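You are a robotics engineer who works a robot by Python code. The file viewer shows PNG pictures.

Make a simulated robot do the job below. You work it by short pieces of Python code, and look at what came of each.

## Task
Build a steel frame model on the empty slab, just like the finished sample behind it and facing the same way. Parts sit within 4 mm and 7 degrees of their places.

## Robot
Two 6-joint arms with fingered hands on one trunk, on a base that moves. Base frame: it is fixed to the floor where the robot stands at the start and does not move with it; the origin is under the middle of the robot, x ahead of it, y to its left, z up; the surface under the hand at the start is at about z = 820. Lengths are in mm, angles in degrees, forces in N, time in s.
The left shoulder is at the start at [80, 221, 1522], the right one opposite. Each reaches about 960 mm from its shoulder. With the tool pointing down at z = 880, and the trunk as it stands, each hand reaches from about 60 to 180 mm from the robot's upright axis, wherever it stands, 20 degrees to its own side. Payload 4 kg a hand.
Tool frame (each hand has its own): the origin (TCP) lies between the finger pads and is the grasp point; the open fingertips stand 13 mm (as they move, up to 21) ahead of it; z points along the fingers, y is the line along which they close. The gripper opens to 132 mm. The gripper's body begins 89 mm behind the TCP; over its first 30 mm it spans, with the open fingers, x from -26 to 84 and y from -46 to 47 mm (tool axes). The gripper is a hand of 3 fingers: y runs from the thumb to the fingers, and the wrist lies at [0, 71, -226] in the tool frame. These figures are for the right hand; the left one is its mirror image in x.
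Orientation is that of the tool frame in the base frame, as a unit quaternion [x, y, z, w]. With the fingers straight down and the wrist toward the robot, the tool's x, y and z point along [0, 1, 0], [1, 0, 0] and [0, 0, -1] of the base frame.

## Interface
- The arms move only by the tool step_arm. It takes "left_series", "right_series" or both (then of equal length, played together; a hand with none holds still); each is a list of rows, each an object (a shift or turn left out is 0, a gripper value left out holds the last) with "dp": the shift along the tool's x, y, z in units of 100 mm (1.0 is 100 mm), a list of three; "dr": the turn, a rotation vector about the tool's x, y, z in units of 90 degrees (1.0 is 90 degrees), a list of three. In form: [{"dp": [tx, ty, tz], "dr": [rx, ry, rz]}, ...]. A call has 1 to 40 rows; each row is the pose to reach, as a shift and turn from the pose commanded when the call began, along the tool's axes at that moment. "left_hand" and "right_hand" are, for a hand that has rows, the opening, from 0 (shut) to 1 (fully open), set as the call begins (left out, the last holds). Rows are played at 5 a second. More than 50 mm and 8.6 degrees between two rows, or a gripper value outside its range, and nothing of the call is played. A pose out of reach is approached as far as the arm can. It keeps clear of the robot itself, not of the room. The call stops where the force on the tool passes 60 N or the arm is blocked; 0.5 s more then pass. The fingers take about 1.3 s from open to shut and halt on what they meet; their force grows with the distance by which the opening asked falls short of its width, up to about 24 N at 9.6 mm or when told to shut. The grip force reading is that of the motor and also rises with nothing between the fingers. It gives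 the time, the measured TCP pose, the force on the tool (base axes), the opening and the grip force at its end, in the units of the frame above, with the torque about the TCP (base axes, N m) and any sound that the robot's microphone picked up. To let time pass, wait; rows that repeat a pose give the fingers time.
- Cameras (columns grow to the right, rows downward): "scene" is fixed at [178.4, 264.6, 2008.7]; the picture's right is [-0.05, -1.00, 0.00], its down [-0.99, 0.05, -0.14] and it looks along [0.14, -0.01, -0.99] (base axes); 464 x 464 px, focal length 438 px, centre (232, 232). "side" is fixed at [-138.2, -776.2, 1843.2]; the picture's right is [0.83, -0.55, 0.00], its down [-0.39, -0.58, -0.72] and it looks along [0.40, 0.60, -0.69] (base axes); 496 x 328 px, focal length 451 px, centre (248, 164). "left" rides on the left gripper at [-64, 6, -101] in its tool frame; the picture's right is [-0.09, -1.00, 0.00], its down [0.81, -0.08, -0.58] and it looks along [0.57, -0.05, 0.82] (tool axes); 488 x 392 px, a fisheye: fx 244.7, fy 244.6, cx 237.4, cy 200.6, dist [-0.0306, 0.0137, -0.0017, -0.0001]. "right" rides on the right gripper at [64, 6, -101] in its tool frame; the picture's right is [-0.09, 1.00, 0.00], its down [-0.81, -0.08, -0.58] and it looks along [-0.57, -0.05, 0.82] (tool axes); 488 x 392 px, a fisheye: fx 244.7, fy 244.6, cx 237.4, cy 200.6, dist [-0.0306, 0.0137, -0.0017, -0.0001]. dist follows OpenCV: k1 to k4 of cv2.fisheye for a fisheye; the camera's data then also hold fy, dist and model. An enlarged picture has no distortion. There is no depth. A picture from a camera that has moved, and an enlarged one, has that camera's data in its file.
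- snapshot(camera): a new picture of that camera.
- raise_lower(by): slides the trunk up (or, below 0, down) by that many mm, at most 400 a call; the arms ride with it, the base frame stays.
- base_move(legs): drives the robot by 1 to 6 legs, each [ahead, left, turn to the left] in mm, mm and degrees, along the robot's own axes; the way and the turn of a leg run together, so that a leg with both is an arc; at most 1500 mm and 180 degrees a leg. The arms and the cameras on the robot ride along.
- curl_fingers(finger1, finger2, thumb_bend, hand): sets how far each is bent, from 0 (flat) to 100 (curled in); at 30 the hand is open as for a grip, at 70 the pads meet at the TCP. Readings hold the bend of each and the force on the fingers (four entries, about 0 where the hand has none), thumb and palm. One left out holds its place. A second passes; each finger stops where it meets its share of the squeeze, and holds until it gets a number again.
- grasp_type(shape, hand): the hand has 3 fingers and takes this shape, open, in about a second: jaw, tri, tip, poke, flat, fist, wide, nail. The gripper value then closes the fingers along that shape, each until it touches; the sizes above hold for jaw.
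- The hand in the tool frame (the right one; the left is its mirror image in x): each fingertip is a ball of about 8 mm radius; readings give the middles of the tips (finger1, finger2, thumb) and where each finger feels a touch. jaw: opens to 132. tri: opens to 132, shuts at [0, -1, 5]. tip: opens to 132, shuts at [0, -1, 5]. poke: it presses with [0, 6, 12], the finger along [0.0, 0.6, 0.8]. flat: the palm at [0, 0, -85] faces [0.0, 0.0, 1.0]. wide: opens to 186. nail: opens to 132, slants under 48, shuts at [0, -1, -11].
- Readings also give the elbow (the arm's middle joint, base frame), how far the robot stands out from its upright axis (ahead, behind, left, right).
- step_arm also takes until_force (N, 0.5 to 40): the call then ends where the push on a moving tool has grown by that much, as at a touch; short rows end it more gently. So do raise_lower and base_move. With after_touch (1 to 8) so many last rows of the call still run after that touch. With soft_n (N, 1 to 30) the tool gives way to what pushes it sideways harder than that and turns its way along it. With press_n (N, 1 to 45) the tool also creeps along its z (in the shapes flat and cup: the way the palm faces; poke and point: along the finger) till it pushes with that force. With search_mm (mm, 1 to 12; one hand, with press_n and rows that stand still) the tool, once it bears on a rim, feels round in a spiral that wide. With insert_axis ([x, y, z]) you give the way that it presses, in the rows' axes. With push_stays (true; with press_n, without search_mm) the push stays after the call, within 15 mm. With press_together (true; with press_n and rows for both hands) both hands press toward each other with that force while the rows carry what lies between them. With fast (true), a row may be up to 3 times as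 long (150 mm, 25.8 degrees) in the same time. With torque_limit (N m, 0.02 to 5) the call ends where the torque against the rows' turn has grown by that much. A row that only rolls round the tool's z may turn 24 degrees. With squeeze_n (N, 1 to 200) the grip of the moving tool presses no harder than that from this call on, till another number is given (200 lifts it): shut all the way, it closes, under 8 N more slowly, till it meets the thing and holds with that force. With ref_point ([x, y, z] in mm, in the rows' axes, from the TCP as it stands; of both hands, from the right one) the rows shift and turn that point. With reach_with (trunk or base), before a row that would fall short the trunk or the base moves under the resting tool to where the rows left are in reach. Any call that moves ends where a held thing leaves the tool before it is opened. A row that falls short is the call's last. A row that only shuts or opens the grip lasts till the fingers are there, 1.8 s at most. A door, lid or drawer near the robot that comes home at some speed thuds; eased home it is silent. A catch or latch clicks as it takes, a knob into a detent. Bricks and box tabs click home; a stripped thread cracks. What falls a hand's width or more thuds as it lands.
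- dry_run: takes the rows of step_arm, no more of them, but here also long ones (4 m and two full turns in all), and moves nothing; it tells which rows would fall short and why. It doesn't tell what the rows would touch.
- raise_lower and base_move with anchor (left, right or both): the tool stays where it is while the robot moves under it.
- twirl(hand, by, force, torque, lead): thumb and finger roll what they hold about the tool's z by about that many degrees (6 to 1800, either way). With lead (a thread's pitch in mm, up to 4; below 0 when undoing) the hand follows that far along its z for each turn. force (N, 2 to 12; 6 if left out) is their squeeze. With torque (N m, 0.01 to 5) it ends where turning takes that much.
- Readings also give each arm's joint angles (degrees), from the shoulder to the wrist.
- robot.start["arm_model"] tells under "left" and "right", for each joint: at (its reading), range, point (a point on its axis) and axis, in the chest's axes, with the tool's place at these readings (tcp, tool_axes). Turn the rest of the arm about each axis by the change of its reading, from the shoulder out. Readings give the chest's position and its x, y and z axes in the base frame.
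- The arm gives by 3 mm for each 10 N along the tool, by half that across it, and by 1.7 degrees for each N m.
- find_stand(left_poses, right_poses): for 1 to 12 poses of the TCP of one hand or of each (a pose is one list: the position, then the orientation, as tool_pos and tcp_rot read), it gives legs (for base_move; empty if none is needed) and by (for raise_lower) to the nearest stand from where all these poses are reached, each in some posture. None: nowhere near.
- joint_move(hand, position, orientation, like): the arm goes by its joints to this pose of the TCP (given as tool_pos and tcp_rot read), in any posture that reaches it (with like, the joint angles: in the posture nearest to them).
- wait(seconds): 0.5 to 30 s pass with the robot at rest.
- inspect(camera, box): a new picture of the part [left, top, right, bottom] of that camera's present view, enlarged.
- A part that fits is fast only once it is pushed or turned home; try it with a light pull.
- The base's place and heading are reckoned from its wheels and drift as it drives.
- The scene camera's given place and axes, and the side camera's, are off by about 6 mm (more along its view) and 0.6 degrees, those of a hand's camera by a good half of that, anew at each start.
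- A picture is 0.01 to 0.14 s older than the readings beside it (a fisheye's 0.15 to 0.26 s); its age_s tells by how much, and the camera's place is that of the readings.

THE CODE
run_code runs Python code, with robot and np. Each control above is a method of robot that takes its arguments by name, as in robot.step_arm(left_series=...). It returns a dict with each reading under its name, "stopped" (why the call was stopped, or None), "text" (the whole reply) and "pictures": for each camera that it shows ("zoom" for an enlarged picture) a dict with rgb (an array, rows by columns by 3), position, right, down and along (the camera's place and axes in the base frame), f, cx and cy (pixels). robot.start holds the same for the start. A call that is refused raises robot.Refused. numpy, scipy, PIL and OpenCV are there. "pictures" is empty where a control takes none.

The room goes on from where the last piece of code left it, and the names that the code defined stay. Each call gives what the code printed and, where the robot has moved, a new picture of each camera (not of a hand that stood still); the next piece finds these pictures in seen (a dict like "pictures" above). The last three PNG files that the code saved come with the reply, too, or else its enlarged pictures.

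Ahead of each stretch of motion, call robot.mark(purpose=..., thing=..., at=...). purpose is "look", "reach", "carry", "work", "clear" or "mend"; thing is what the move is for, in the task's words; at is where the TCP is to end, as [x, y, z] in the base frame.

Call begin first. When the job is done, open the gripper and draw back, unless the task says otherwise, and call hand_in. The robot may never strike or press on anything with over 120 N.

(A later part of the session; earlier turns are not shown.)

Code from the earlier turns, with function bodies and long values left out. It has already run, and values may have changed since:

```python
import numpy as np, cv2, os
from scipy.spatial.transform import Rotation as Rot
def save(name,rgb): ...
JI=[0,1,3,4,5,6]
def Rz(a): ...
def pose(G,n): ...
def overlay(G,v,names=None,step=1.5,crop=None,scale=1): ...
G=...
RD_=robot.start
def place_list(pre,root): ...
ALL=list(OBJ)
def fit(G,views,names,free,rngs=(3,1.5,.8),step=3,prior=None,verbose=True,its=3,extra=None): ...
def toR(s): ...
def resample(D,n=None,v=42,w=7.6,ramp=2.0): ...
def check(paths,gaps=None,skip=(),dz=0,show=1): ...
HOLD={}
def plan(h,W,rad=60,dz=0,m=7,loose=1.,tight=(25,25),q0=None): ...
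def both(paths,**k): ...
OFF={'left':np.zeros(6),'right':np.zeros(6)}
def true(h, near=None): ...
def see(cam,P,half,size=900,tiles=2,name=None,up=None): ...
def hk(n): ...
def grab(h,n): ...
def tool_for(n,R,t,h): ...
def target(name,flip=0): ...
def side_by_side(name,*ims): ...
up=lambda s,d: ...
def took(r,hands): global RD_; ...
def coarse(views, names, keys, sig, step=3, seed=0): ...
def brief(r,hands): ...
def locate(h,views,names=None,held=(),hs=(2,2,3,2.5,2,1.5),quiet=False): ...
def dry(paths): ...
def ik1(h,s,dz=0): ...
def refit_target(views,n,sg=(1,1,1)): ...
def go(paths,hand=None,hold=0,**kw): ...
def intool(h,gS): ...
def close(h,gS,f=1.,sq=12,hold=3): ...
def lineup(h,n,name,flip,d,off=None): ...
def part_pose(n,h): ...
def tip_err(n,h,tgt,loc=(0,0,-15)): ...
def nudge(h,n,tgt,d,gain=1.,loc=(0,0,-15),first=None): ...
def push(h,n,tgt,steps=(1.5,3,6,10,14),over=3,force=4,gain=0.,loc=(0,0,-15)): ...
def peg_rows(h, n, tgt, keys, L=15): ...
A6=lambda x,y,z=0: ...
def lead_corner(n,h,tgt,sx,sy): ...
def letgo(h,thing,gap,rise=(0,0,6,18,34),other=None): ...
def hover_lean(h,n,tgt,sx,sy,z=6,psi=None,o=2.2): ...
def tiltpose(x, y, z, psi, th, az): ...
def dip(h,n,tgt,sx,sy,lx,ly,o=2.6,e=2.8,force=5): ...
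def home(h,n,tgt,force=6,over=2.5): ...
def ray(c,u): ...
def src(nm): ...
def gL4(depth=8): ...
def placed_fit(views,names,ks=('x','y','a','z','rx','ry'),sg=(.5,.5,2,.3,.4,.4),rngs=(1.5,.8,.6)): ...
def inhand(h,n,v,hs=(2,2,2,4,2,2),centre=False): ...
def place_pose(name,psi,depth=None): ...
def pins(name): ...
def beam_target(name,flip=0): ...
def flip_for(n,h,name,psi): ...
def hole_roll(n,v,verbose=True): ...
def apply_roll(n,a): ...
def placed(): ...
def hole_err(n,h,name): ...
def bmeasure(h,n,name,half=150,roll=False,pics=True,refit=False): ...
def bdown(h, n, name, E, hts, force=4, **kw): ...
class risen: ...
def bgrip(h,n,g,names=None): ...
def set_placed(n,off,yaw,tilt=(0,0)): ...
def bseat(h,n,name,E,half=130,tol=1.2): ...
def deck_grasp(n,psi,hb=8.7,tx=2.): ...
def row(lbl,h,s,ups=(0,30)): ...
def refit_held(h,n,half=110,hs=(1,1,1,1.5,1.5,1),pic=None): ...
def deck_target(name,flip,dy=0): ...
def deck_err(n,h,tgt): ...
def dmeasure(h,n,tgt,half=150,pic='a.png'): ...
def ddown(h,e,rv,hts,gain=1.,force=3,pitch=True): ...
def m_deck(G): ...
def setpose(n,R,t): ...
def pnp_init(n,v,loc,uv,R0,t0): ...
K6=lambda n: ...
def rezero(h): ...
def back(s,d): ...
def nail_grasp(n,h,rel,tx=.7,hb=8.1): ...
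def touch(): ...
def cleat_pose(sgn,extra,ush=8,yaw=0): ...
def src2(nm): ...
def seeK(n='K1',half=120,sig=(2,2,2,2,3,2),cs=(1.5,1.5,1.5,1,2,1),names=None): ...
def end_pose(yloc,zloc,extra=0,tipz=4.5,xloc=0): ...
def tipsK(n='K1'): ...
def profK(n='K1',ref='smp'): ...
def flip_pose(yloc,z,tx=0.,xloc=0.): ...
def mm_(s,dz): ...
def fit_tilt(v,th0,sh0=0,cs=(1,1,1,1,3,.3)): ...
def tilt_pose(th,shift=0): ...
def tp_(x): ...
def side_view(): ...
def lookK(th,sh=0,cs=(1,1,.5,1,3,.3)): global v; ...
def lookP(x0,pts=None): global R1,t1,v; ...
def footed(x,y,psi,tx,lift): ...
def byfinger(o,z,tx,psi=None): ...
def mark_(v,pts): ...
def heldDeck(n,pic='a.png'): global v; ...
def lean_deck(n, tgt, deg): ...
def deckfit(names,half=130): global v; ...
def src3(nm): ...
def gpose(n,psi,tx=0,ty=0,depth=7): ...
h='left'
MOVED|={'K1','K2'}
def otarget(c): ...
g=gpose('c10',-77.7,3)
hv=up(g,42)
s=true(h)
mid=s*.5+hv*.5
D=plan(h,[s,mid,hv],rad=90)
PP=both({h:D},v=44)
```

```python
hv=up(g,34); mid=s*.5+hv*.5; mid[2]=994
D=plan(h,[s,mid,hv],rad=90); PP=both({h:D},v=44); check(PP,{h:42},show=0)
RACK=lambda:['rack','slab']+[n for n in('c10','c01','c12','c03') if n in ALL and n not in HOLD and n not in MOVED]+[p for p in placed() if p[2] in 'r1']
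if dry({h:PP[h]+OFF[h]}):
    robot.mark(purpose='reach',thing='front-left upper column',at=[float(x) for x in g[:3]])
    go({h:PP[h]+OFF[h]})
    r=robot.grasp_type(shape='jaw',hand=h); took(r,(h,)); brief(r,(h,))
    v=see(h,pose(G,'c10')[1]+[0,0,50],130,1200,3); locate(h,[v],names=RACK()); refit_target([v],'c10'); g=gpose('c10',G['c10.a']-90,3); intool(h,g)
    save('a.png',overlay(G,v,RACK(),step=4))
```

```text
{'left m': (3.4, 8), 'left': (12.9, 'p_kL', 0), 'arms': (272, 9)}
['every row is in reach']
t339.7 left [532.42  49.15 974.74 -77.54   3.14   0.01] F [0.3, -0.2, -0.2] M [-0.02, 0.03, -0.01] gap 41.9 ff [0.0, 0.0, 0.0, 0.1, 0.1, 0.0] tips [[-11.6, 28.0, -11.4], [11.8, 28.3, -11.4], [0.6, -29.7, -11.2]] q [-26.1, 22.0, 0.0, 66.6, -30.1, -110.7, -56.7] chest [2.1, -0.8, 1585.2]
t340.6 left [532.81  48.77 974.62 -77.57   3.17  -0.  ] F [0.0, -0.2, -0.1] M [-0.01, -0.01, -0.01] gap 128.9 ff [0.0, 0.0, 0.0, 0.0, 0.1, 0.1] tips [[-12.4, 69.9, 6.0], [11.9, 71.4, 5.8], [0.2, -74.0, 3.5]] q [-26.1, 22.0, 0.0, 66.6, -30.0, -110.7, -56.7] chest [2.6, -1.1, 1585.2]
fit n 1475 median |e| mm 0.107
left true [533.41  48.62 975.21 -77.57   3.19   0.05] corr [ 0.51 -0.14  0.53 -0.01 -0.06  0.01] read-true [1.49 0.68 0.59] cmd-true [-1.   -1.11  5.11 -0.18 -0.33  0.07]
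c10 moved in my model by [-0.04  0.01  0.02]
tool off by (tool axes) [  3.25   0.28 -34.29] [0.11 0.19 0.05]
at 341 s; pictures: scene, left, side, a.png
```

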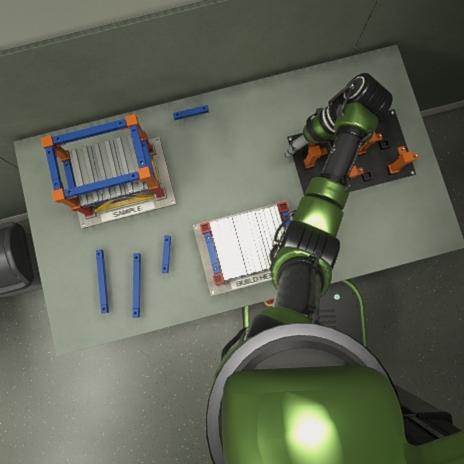

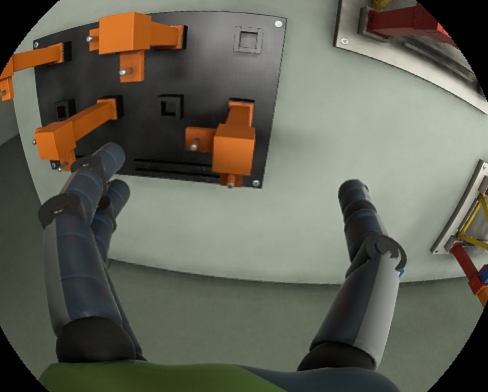

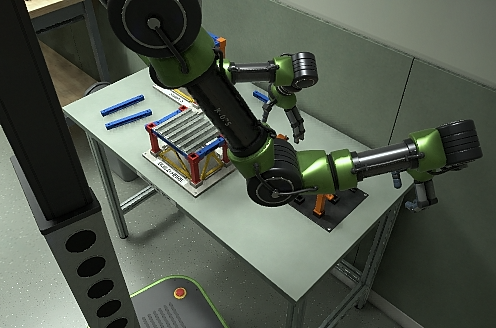

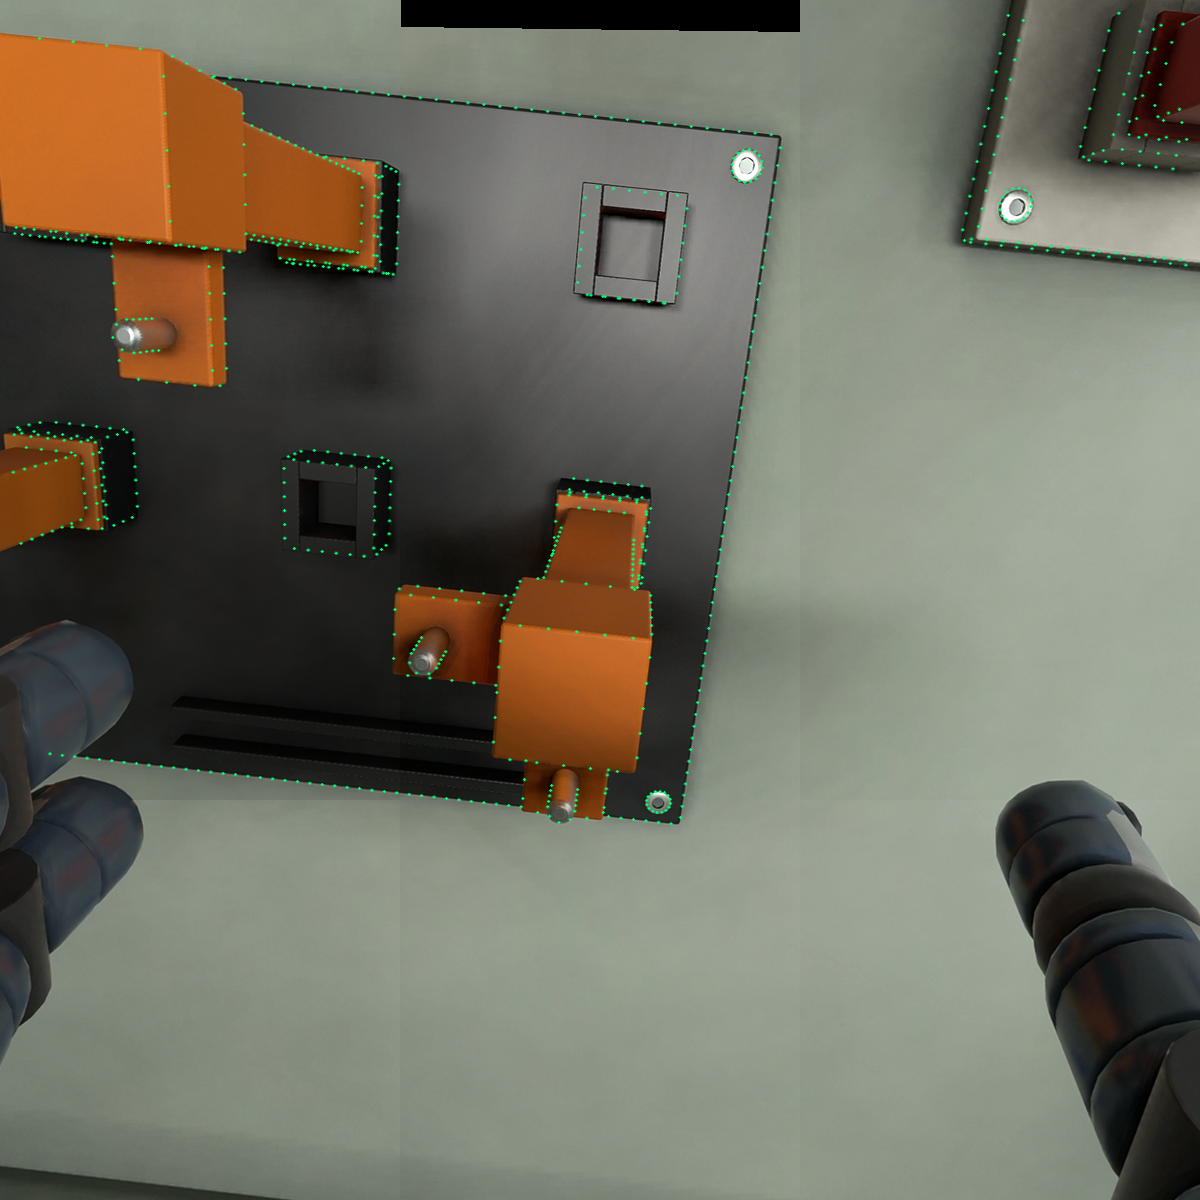

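```python
P=np.array([up(g,d) for d in(32,28,23,18,14,12)])+OFF[h]; check({h:P-OFF[h]},{h:35},show=0)
go({h:P},hand={h:35/132},hold=1)
v=see(h,pose(G,'c10')[1]+[0,0,60],110,1100,3); locate(h,[v],names=RACK()); intool(h,g)
save('a.png',overlay(G,v,RACK(),step=4))
```

```text
{'left m': (4.6, 0), 'left': (6.6, 'c10', 5), 'arms': (266, 5)}
t342.7 left [528.46  45.39 954.74 -77.55   3.25  -0.16] F [0.4, 0.1, 0.0] M [-0.01, 0.03, -0.01] gap 35.1 ff [0.0, 0.0, 0.1, 0.1, 0.0, 0.1] tips [[-11.8, 25.0, 4.7], [12.7, 24.7, 4.3], [-0.4, -26.0, 4.3]] q [-26.7, 22.1, 0.0, 62.7, -29.2, -107.7, -54.2] chest [2.6, -1.2, 1585.2]
fit n 946 median |e| mm 0.103
left true [528.4   44.97 953.19 -77.58   3.22  -0.06] corr [-0.23 -0.49 -1.67  0.05 -0.09 -0.02] read-true [ 0.8  -0.57 -0.59] cmd-true [ 1.15  0.36  4.87 -0.28 -0.54  0.13]
tool off by (tool axes) [ -2.42   1.62 -12.17] [ 0.1   0.22 -0.06]
at 343 s; pictures: scene, left, side, a.png
```

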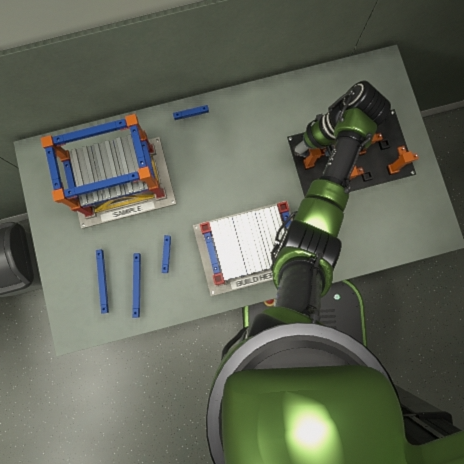

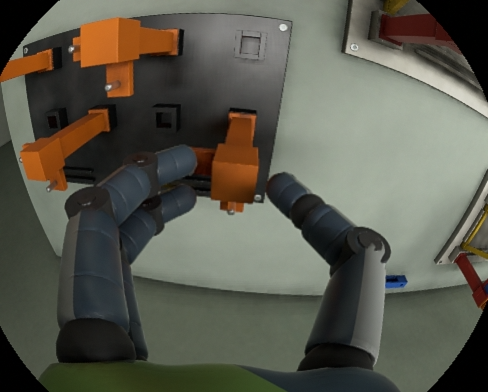

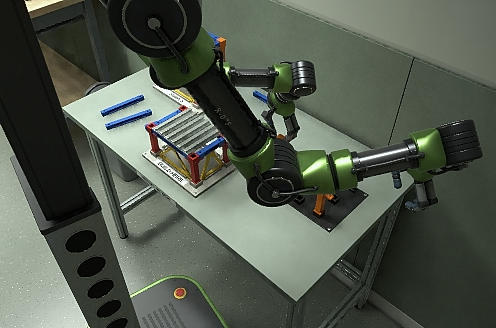

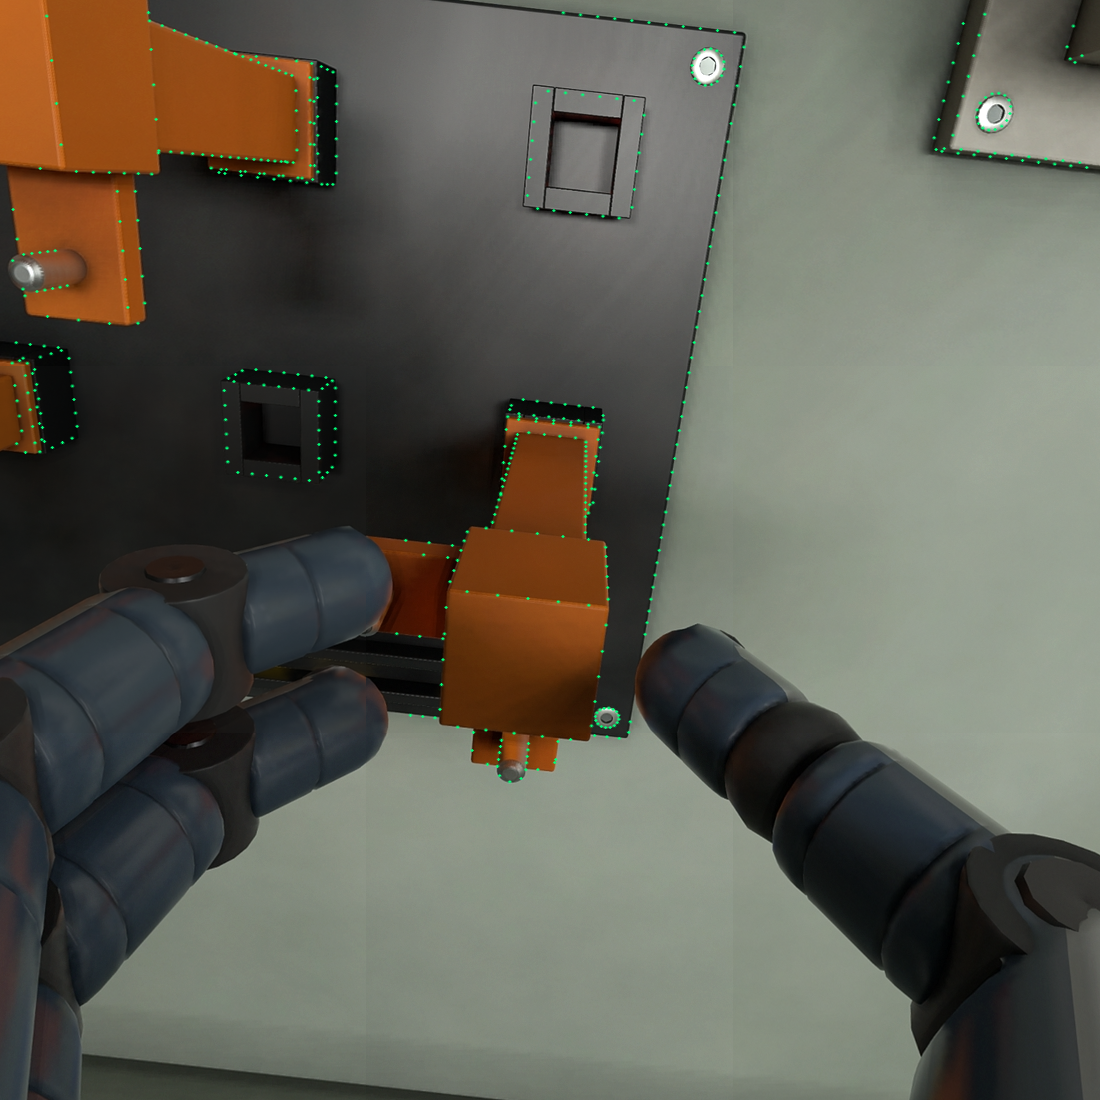

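```python
def cgrip(h,n,g,sq=14):
    global v
    go({h:np.array([up(g,d) for d in(10,6,2.5,0)])+OFF[h]},hold=1,until_force=3); touch()
    P=pose(G,n)[1]+[0,0,65]; v=see(h,P,100,1100,3); locate(h,[v],names=RACK()); e=intool(h,g)
    if np.abs(e).max()>2.5: print('too far off, not closing'); return False
    close(h,g,f=.8 if np.abs(e[:2]).max()>.9 else 0,sq=sq,hold=2); touch()
    MOVED.add(n); v=see(h,P,100,1100,3); locate(h,[v],names=RACK()); grab(h,n); v['held']=dict(HOLD)
    ks=hk(n); coarse([v],[n],ks,(1,1,1,1,1,1.5),step=2); fit(G,[v],[n],ks,rngs=(1,.6,.5),step=1.5); print('held',np.array([G[k] for k in ks]))
    save('a.png',overlay(G,v,RACK()+[n],step=4)); return True
cgrip(h,'c10',g)
```

```text
t343.9 left [529.82  46.94 941.53 -77.51   2.71  -0.  ] F [-0.1, -0.3, -0.5] M [-0.02, -0.01, -0.01] gap 33.3 ff [0.1, 0.0, 0.0, 0.0, 0.0, 0.0] tips [[-12.0, 25.1, 5.8], [12.7, 24.7, 4.3], [-0.4, -26.0, 4.3]] q [-26.7, 23.0, 0.0, 59.3, -29.3, -105.8, -53.0] chest [4.5, -2.5, 1585.3]
[]
fit n 835 median |e| mm 0.092
left true [530.34  46.46 943.11 -77.58   2.66  -0.  ] corr [ 0.52 -0.49  1.58  0.05  0.01 -0.07] read-true [-0.24  1.14 -1.91] cmd-true [ 1.37  0.35  2.72 -0.38 -0.2   0.13]
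tool off by (tool axes) [-0.21  0.05 -2.15] [ 0.1  -0.34 -0.  ]
t346.0 left [529.79  46.96 941.61 -77.49   2.7   -0.02] F [-0.6, 0.0, 0.3] M [0.02, 0.02, -0.03] gap 18.6 ff [7.8, 7.0, 0.1, 0.0, 14.8, 0.1] tips [[-12.0, 16.5, 6.4], [12.4, 18.6, 5.5], [-0.1, -17.9, 4.1]] q [-26.7, 22.9, 0.0, 59.4, -29.3, -105.8, -53.0] chest [4.6, -2.5, 1585.3]
['left_touch: [[-11.0, 11.8, 5.5], [12.3, 11.7, 4.8], [-0.1, -12.2, 4.1]]']
fit n 566 median |e| mm 0.103
left true [529.43  46.54 941.23 -77.59   2.67   0.01] corr [-0.41 -0.37 -0.41  0.03 -0.02 -0.09] read-true [0.57 1.16 0.07] cmd-true [ 2.28  0.26  4.6  -0.37 -0.21  0.12]
in hand [  1.06  -4.16 101.51]
fit n 286 median |e| mm 0.073
held [  0.63  -4.79 100.93   0.26  -0.1    0.38]
at 346 s; pictures: scene, left, side, a.png
```

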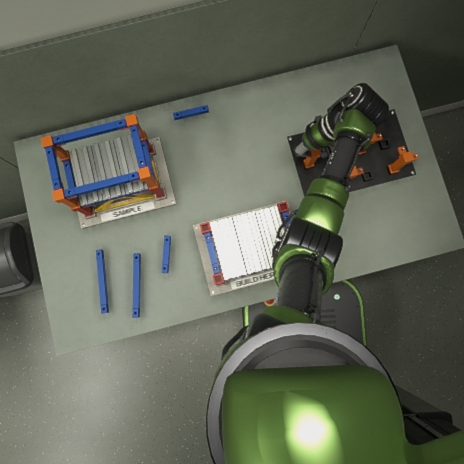

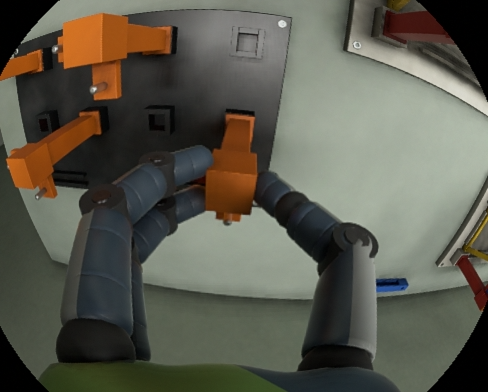

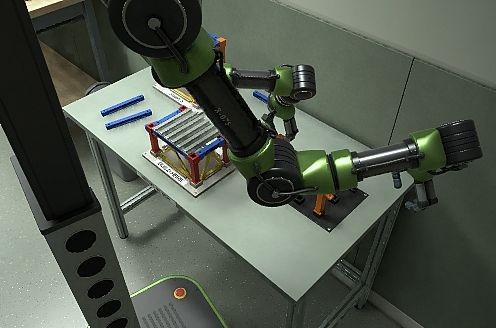

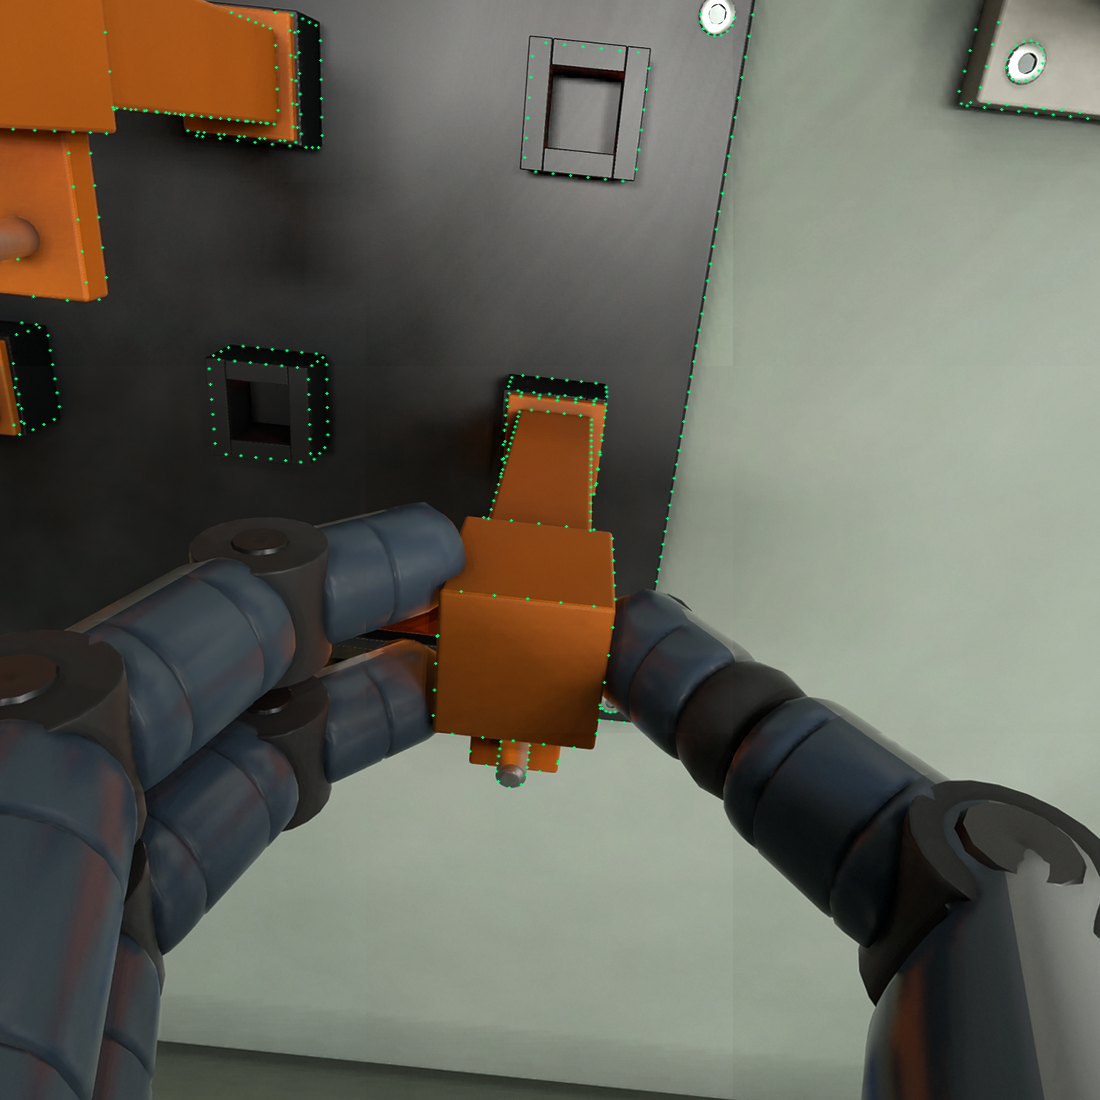

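```python
n='c10'; cc='FL'; tg=otarget(cc)
for sx,sy in((1,-1),(1,1),(-1,-1),(-1,1)):
    hv=hover_lean(h,n,tg,sx,sy,z=7,psi=-78)-OFF[h]; q,m=ik1(h,hv); print(sx,sy,np.round(hv,1),round(m,1),np.round(q[JI]))
s0=tool_for(n,*tg,h); print(s0,ik1(h,s0))
for p in[(500,75,1040),(450,120,1090),(400,160,1098),(340,210,1098),(280,260,1098)]:
    out=[]
    for psi in(-78,-95,-110,-125,-140):
        for th in range(0,40):
            q,m=ik1(h,np.array([*p,psi,th,0.]))
            if q is not None and m>5: break
        out.append(th)
    print(p,out)
```

```text
1 -1 [ 233.1  296.4 1072.9  -77.8   -4.6   -7.4] -0.7 [  -1.  -28.  133.  -47. -116.  -97.]
1 1 [ 227.6  321.6 1072.8  -76.9   10.4   -7.5] 0.8 [  24.  -27.  136.  -32. -106. -114.]
-1 -1 [ 207.8  290.9 1072.7  -77.6   -4.6    7.6] 6.9 [ -10.  -43.  140.  -45. -105.  -75.]
-1 1 [ 202.4  316.1 1072.6  -78.6   10.4    7.7] -15.0 [  33.  -43.  143.  -25.  -83. -109.]
[ 217.7   306.23 1052.69  -77.74    2.93    0.09] (array([ 11.3 , -36.41,   0.  , 136.28, -37.46, -98.41, -95.19]), np.float64(3.701602536279175))
(500, 75, 1040) [30, 16, 0, 0, 0]
(450, 120, 1090) [39, 39, 39, 0, 0]
(400, 160, 1098) [39, 39, 39, 0, 0]
(340, 210, 1098) [39, 39, 0, 0, 0]
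(280, 260, 1098) [39, 0, 0, 5, 10]
at 346 s; pictures: none, as the robot has not moved
```

```python
sx,sy=-1,-1
hv=hover_lean(h,n,tg,sx,sy,z=8,psi=-78)-OFF[h]
s=true(h); pre=np.array([up(s,d) for d in(3,9,17,24)])
W=[pre[-1],np.array([520,56,1010,-88,3,2]),np.array([455,112,1090,-118,0,4]),np.array([330,215,1102,-108,0,5]),up(hv,20),hv]
D=plan(h,W,rad=[40,70,80,18]); P=np.r_[pre,resample(D,ramp=2)]; PP={h:P}; check(PP,{h:22},show=1); dry({h:P+OFF[h]})
# dry run of the insertion rows
K=[(-2.6,-3,1),(2.8,1.5,.97),(2.4,3.5,.88),(1,7,.25),(0,15,0)]
Pi=peg_rows(h,n,tg,[(a*sx,a*sy,d,f*7*sx,f*6.6*sy) for a,d,f in K]); print([round(ik1(h,x-OFF[h])[1],1) for x in Pi]); dry({h:np.r_[P[2::3]+OFF[h],Pi]})
```

```text
0 | l [529  47 944 -78   3   0] q[ -27   23   60  -29 -106  -53] m  9   45 c01 held   -4 rack | arms 263
 1 | l [529  47 950 -78   3   0] q[ -27   23   61  -29 -107  -54] m  8   48 c01 held   -5 rack | arms 265
 2 | l [529  47 958 -78   3   0] q[ -27   22   63  -30 -108  -55] m  7   52 c01 held    3 rack | arms 266
 3 | l [529  47 965 -78   3   0] q[ -27   22   65  -30 -110  -55] m  5   56 c01 held   10 rack | arms 268
 4 | l [527  49 973 -79   3   0] q[ -27   21   68  -31 -110  -58] m  5   60 c01 held   17 rack | arms 271
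 5 | l [526  51 987 -85   3   2] q[ -27   18   74  -33 -109  -64] m  6   69 c01 held   31 rack | arms 274
 6 | l [ 521   57 1006  -92    4    4] q[ -27   15   82  -36 -108  -71] m  7   83 c01 held   50 rack | arms 272
 7 | l [ 506   69 1028  -99    3    5] q[ -27   10   92  -38 -107  -80] m  8  105 c01 held   73 rack | arms 271
 8 | l [ 482   87 1054 -106    2    5] q[ -27    5  102  -40 -106  -89] m  9  121 p_rBR held   86 p_rBR | arms 271
 9 | l [ 455  109 1075 -110    0    6] q[ -27    0  112  -42 -107  -95] m  8  119 p_rBR held   59 p_rBR | arms 271
10 | l [ 426  134 1089 -111    0    6] q[ -26   -5  119  -43 -107  -99] m  8  123 p_kR held   35 p_rBR | arms 274
11 | l [ 395  159 1095 -110   -1    6] q[ -25  -11  126  -44 -107 -100] m  8  122 p_kR held   22 p_kR | arms 281
12 | l [ 363  184 1098 -107   -2    5] q[ -23  -16  131  -45 -108  -99] m  7  124 p_kR held   22 p_kR | arms 290
13 | l [ 331  210 1099 -103   -3    6] q[ -21  -22  135  -45 -108  -96] m  7  125 p_kR held   23 p_kM | arms 301
14 | l [ 300  236 1098  -97   -3    6] q[ -19  -27  138  -46 -108  -92] m  7  123 p_kM held   22 p_kM | arms 302
15 | l [ 268  260 1093  -90   -4    6] q[ -16  -33  139  -47 -108  -87] m  7  118 p_kM held   17 p_kL | arms 302
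16 | l [ 233  279 1085  -83   -5    6] q[ -13  -38  140  -47 -108  -81] m  7  110 p_kL held   10 p_kL | arms 302
17 | l [ 209  289 1084  -78   -4    8] q[ -10  -42  142  -46 -107  -76] m  5  109 p_kL held   16 p_rFL | arms 302
18 | l [ 208  291 1074  -78   -5    8] q[ -10  -43  140  -45 -105  -75] m  7   99 p_kL held    6 p_rFL | arms 302
{'left m': (4.8, 4), 'left': (44.6, 'c01', 0), 'arms': (263, 0)}
['every row is in reach']
[np.float64(7.3), np.float64(7.8), np.float64(8.1), np.float64(8.2), np.float64(3.7)]
['every row is in reach']
at 346 s; pictures: scene, side
```

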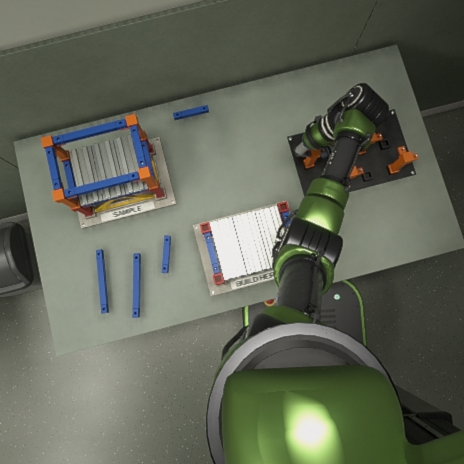

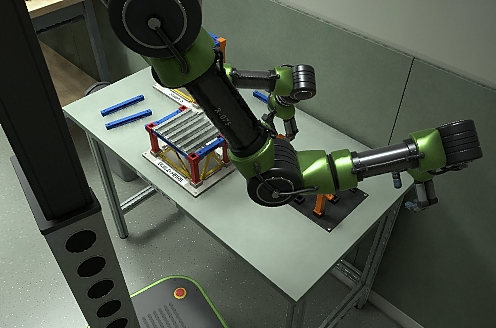

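```python
W=[pre[-1],np.array([520,56,1010,-88,3,2]),np.array([455,112,1090,-118,0,4]),np.array([330,215,1106,-108,0,5]),np.array([240,276,1100,-86,-4,6]),up(hv,14),hv]
D=plan(h,W,rad=[40,70,60,25,12],m=6); P=np.r_[pre,resample(D,ramp=2.5)]; PP={h:P}; check(PP,{h:22},show=1)
def omeasure(h,n,cc,sx,sy,half=110,hs=(1,1,1,2,2,1),side=True):
    global v,tg
    R,t=otarget(cc); v=see(h,t+[0,0,35],half,1300,3); vs=[v]
    locate(h,vs,names=['slab']+[p for p in placed() if p[2] in 'r1k'],held=[n],hs=hs)
    r_='p_r'+cc; ks=[r_+'.x',r_+'.y',r_+'.a']; b=np.array([G[k] for k in ks])
    fit(G,[v],[r_],ks,rngs=(1,.6),step=1,prior={k:(G[k],s_) for k,s_ in zip(ks,(.5,.5,.5))},verbose=False); print(r_,'moved in my model by',np.array([G[k] for k in ks])-b)
    tg=otarget(cc); lead_corner(n,h,tg,sx,sy); print('yaw',np.degrees(Rot.from_matrix(tg[0].T@part_pose(n,h)[0]).as_rotvec())[2])
    w=see(h,t+[0,0,5],28,800,1)
    side_by_side('a.png',cv2.resize(overlay(G,v,['slab',n]+placed(),step=4),(800,800),interpolation=cv2.INTER_AREA),overlay(G,w,[n,r_],step=1.5))
if dry({h:P+OFF[h]}):
    robot.mark(purpose='carry',thing='front-left upper column',at=[float(x) for x in s0[:3]])
    go({h:P+OFF[h]},hold=2); touch(); omeasure(h,n,cc,sx,sy,hs=(2,2,2,2.5,2,1.5))
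```

```text
0 | l [529  47 944 -78   3   0] q[ -27   23   60  -29 -106  -53] m  9   45 c01 held   -4 rack | arms 263
 1 | l [529  47 950 -78   3   0] q[ -27   23   61  -29 -107  -54] m  8   48 c01 held   -5 rack | arms 265
 2 | l [529  47 958 -78   3   0] q[ -27   22   63  -30 -108  -55] m  7   52 c01 held    3 rack | arms 266
 3 | l [529  47 965 -78   3   0] q[ -27   22   65  -30 -110  -55] m  5   56 c01 held   10 rack | arms 268
 4 | l [528  48 971 -79   3   0] q[ -27   21   67  -31 -110  -57] m  5   60 c01 held   15 rack | arms 271
 5 | l [525  51 985 -83   3   1] q[ -27   19   73  -33 -110  -62] m  5   67 c01 held   29 rack | arms 274
 6 | l [ 520   57 1005  -90    3    3] q[ -27   15   81  -36 -109  -70] m  6   83 c01 held   49 rack | arms 272
 7 | l [ 505   69 1029  -98    3    4] q[ -27   11   91  -38 -108  -79] m  7  106 c01 held   74 rack | arms 271
 8 | l [ 481   88 1055 -105    2    5] q[ -27    5  102  -40 -108  -88] m  7  121 p_rBR held   83 p_rBR | arms 272
 9 | l [ 454  111 1077 -109    1    5] q[ -27    0  112  -42 -108  -95] m  7  121 p_rBR held   57 p_rBR | arms 272
10 | l [ 424  136 1091 -110    0    5] q[ -26   -5  120  -43 -108  -99] m  7  124 p_kR held   34 p_rBR | arms 277
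11 | l [ 393  162 1098 -109   -1    5] q[ -24  -11  126  -44 -108 -100] m  7  125 p_kR held   23 p_kR | arms 284
12 | l [ 361  188 1102 -106   -1    5] q[ -22  -16  131  -45 -109 -100] m  6  128 p_kR held   26 p_kR | arms 293
13 | l [ 329  215 1104 -102   -2    5] q[ -20  -22  135  -45 -109  -98] m  6  129 p_kM held   28 p_kM | arms 302
14 | l [ 297  241 1103  -96   -3    5] q[ -18  -27  139  -46 -109  -94] m  6  128 p_kM held   27 p_kM | arms 302
15 | l [ 263  264 1098  -89   -4    6] q[ -15  -33  141  -47 -109  -88] m  6  123 p_kL held   23 p_kL | arms 302
16 | l [ 229  282 1090  -82   -5    6] q[ -12  -38  141  -47 -109  -82] m  6  115 p_kL held   15 p_kL | arms 302
17 | l [ 210  290 1081  -78   -5    8] q[ -10  -42  141  -46 -106  -76] m  6  107 p_kL held   14 p_rFL | arms 302
18 | l [ 208  291 1074  -78   -5    8] q[ -10  -43  140  -45 -105  -75] m  7   99 p_kL held    6 p_rFL | arms 302
{'left m': (5.0, 4), 'left': (44.6, 'c01', 0), 'arms': (263, 0)}
['every row is in reach']
t350.9 left [ 208.19  292.85 1071.89  -77.86   -4.6     7.42] F [-0.7, -0.6, -2.0] M [0.01, 0.05, 0.0] gap 18.9 ff [7.6, 6.5, 0.0, 0.1, 14.0, 0.0] tips [[-11.9, 17.6, 6.2], [12.4, 18.6, 5.5], [-0.1, -17.9, 4.1]] q [-10.0, -42.5, 0.0, 139.8, -45.5, -105.1, -74.7] chest [2.7, -0.7, 1586.1]
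['left_touch: [[-9.3, 12.9, 4.8], [11.2, 11.8, 5.4], [0.0, -12.6, 4.3]]']
fit n 1442 median |e| mm 0.124
fit n 294 median |e| mm 0.077
held c10 [ -1.24  -4.94 102.67   0.52  -2.22  -3.  ] sd [0.09 0.04 0.19 0.04 0.07 0.11]
left true [ 207.55  292.46 1071.69  -77.91   -4.55    7.56] corr [-0.91 -0.27 -0.38 -0.02 -0.15 -0.07] read-true [ 0.95  1.34 -0.39] cmd-true [ 2.56 -1.3   6.57 -0.09 -0.24  0.15]
p_rFL moved in my model by [-0.06 -0.03  0.46]
peg centre (slab axes) [0.11 4.05 4.  ] corner heights over the rim [2.43 3.78 4.23 5.58] lean [-5.18 -7.62]
yaw 2.6870441330450077
at 351 s; pictures: scene, left, side, a.png
```

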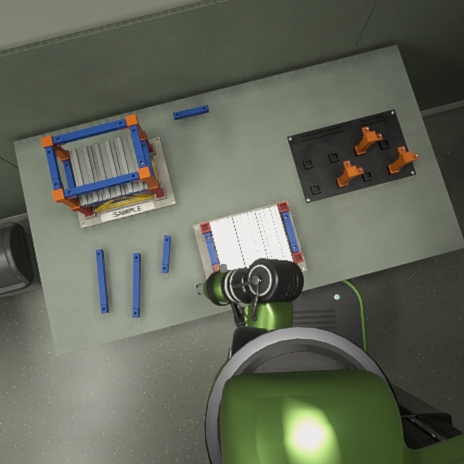

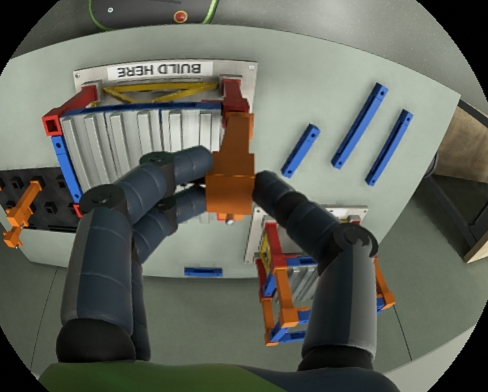

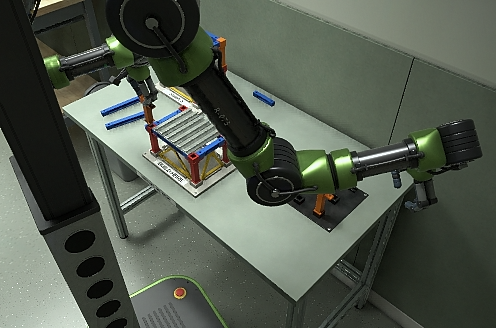

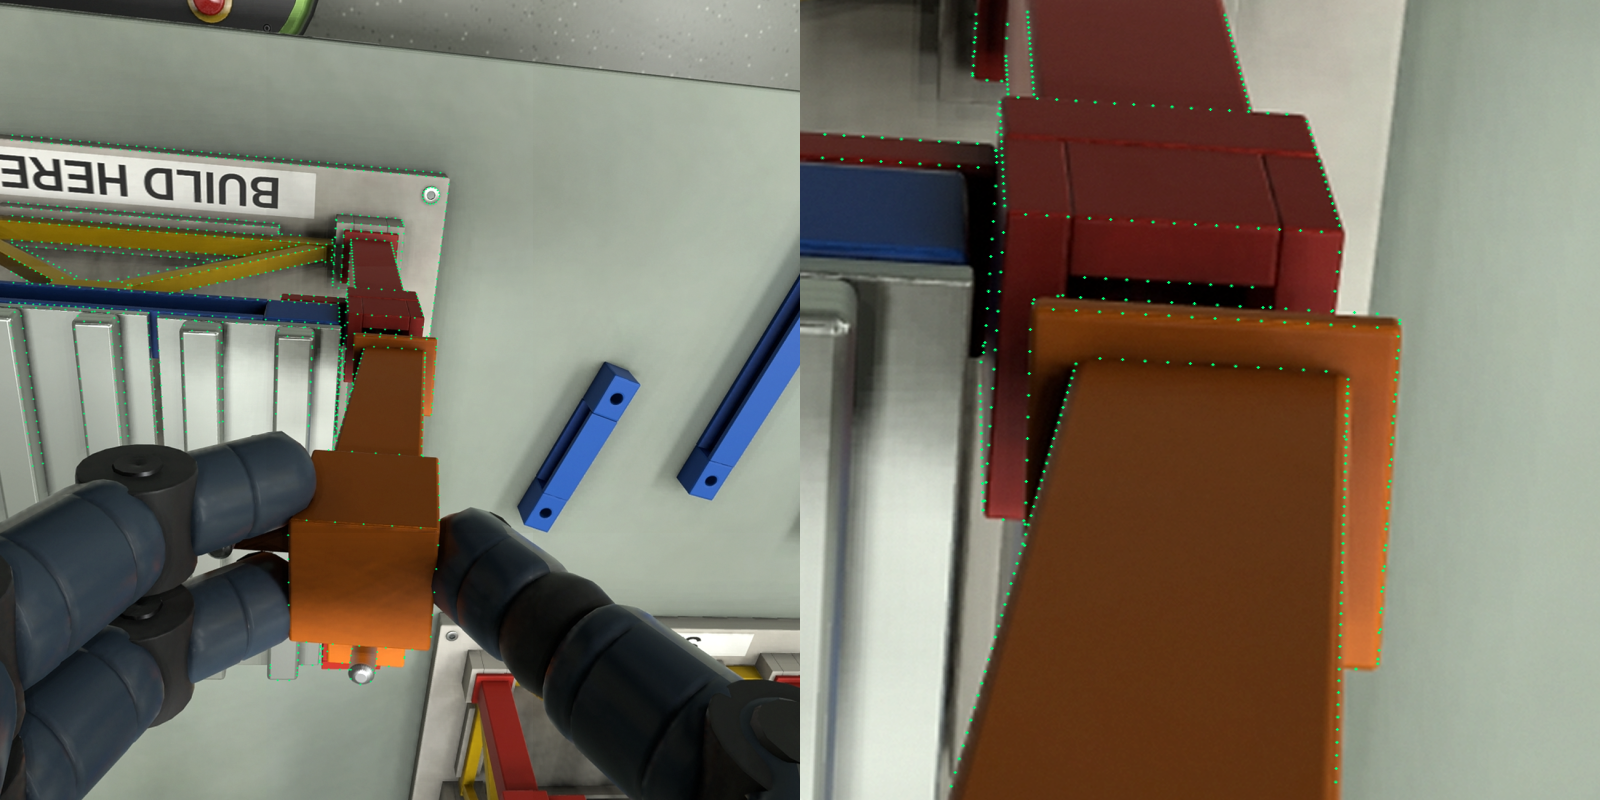

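```python
omeasure(h,n,cc,sx,sy,hs=(1,1,1,1,1.5,1.5))
w=see('side',tg[1]+[0,0,45],80,900,1); w2=see(h,true(h)[:3]+[0,0,-10],40,900,1)
side_by_side('b.png',overlay(G,w,[n,'p_rFL','p_1F','p_1L'],step=5),overlay(G,w2,[n],step=2))
```

```text
fit n 1459 median |e| mm 0.124
fit n 297 median |e| mm 0.077
held c10 [ -1.28  -4.94 102.65   0.52  -2.24  -3.  ] sd [0.09 0.04 0.19 0.04 0.07 0.11]
left true [ 207.59  292.45 1071.66  -77.91   -4.55    7.55] corr [-0.84 -0.28 -0.39 -0.03 -0.14 -0.06] read-true [ 0.91  1.35 -0.36] cmd-true [ 2.51 -1.29  6.6  -0.09 -0.24  0.16]
p_rFL moved in my model by [-0.01 -0.02  0.1 ]
peg centre (slab axes) [0.11 4.04 3.99] corner heights over the rim [2.41 3.76 4.21 5.56] lean [-5.16 -7.62]
yaw 2.5964852984806446
at 351 s; pictures: a.png, b.png
```

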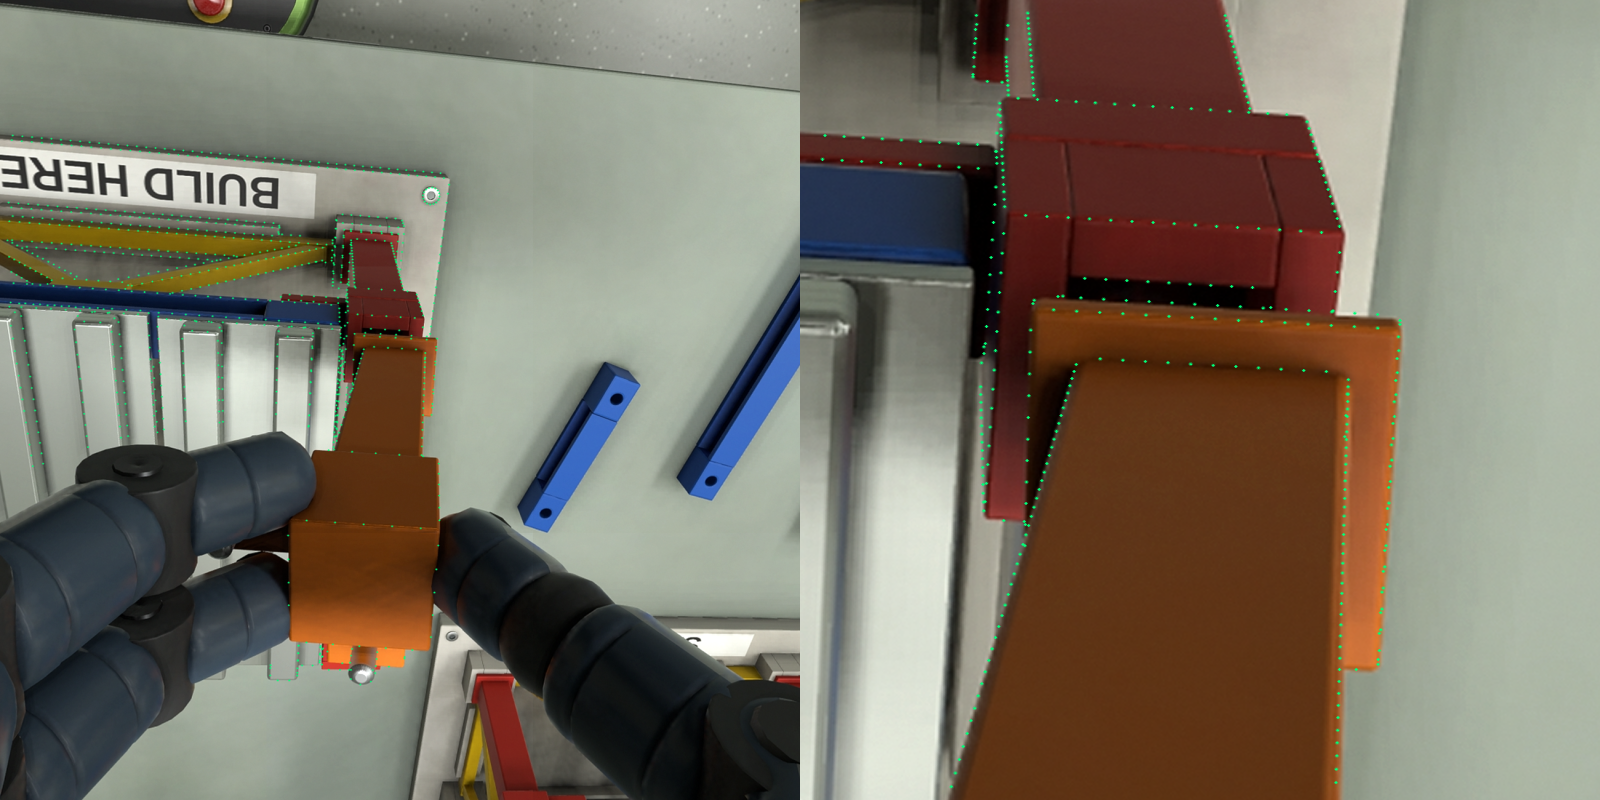

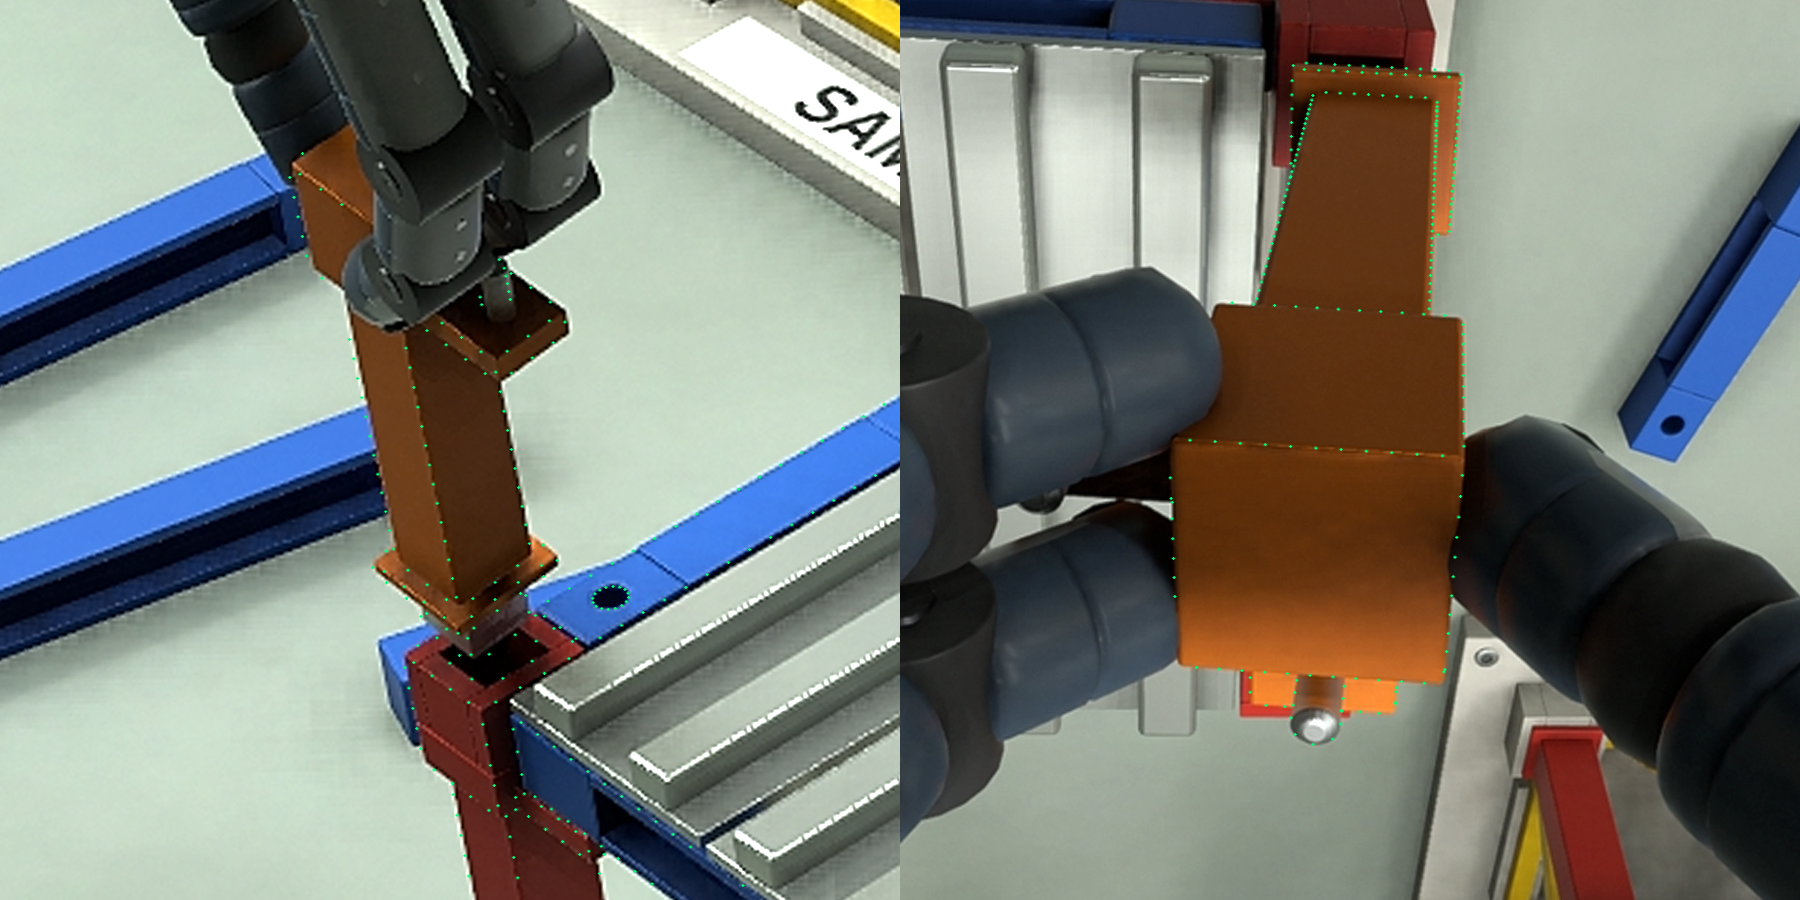

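```python
dip(h,n,tg,sx,sy,6.5,6.8); touch(); omeasure(h,n,cc,sx,sy)
w=see('side',tg[1]+[0,0,35],70,800,1); save('b.png',overlay(G,w,[n,'p_rFL','p_1F','p_1L'],step=5))
```

```text
margins [7, 7, 7, 7, 7, 8]
t352.7 left [ 203.66  287.87 1069.85  -80.33   -2.93    7.88] F [0.0, 0.0, 3.3] M [0.04, -0.02, 0.02] gap 19.1 ff [7.8, 7.3, 0.0, 0.0, 15.6, 0.2] tips [[-11.9, 17.6, 6.2], [12.4, 18.6, 5.5], [-1.2, -16.8, 2.4]] q [-10.0, -44.4, 0.0, 140.3, -43.7, -101.8, -74.7] chest [1.7, 0.0, 1585.2]
['left_touch: [[-8.0, 13.3, 5.3], [10.7, 12.2, 5.2], [0.2, -11.2, 4.4]]']
fit n 1317 median |e| mm 0.122
fit n 315 median |e| mm 0.074
held c10 [ -1.08  -5.86 101.94   1.11  -2.02  -3.18] sd [0.09 0.04 0.19 0.04 0.07 0.11]
left true [ 204.64  286.74 1068.06  -80.39   -2.96    7.99] corr [ 0.81 -1.14 -1.94  0.05 -0.1  -0.06] read-true [ 0.56  0.16 -0.36] cmd-true [ 2.58  0.84  2.98 -0.28 -0.41 -0.01]
p_rFL moved in my model by [ 0.07  0.03 -0.04]
peg centre (slab axes) [-2.5  -3.76  0.92] corner heights over the rim [-0.6   0.89  0.95  2.44] lean [-6.05 -6.38]
yaw 0.4517664473479793
at 353 s; pictures: scene, left, side, a.png, b.png
```

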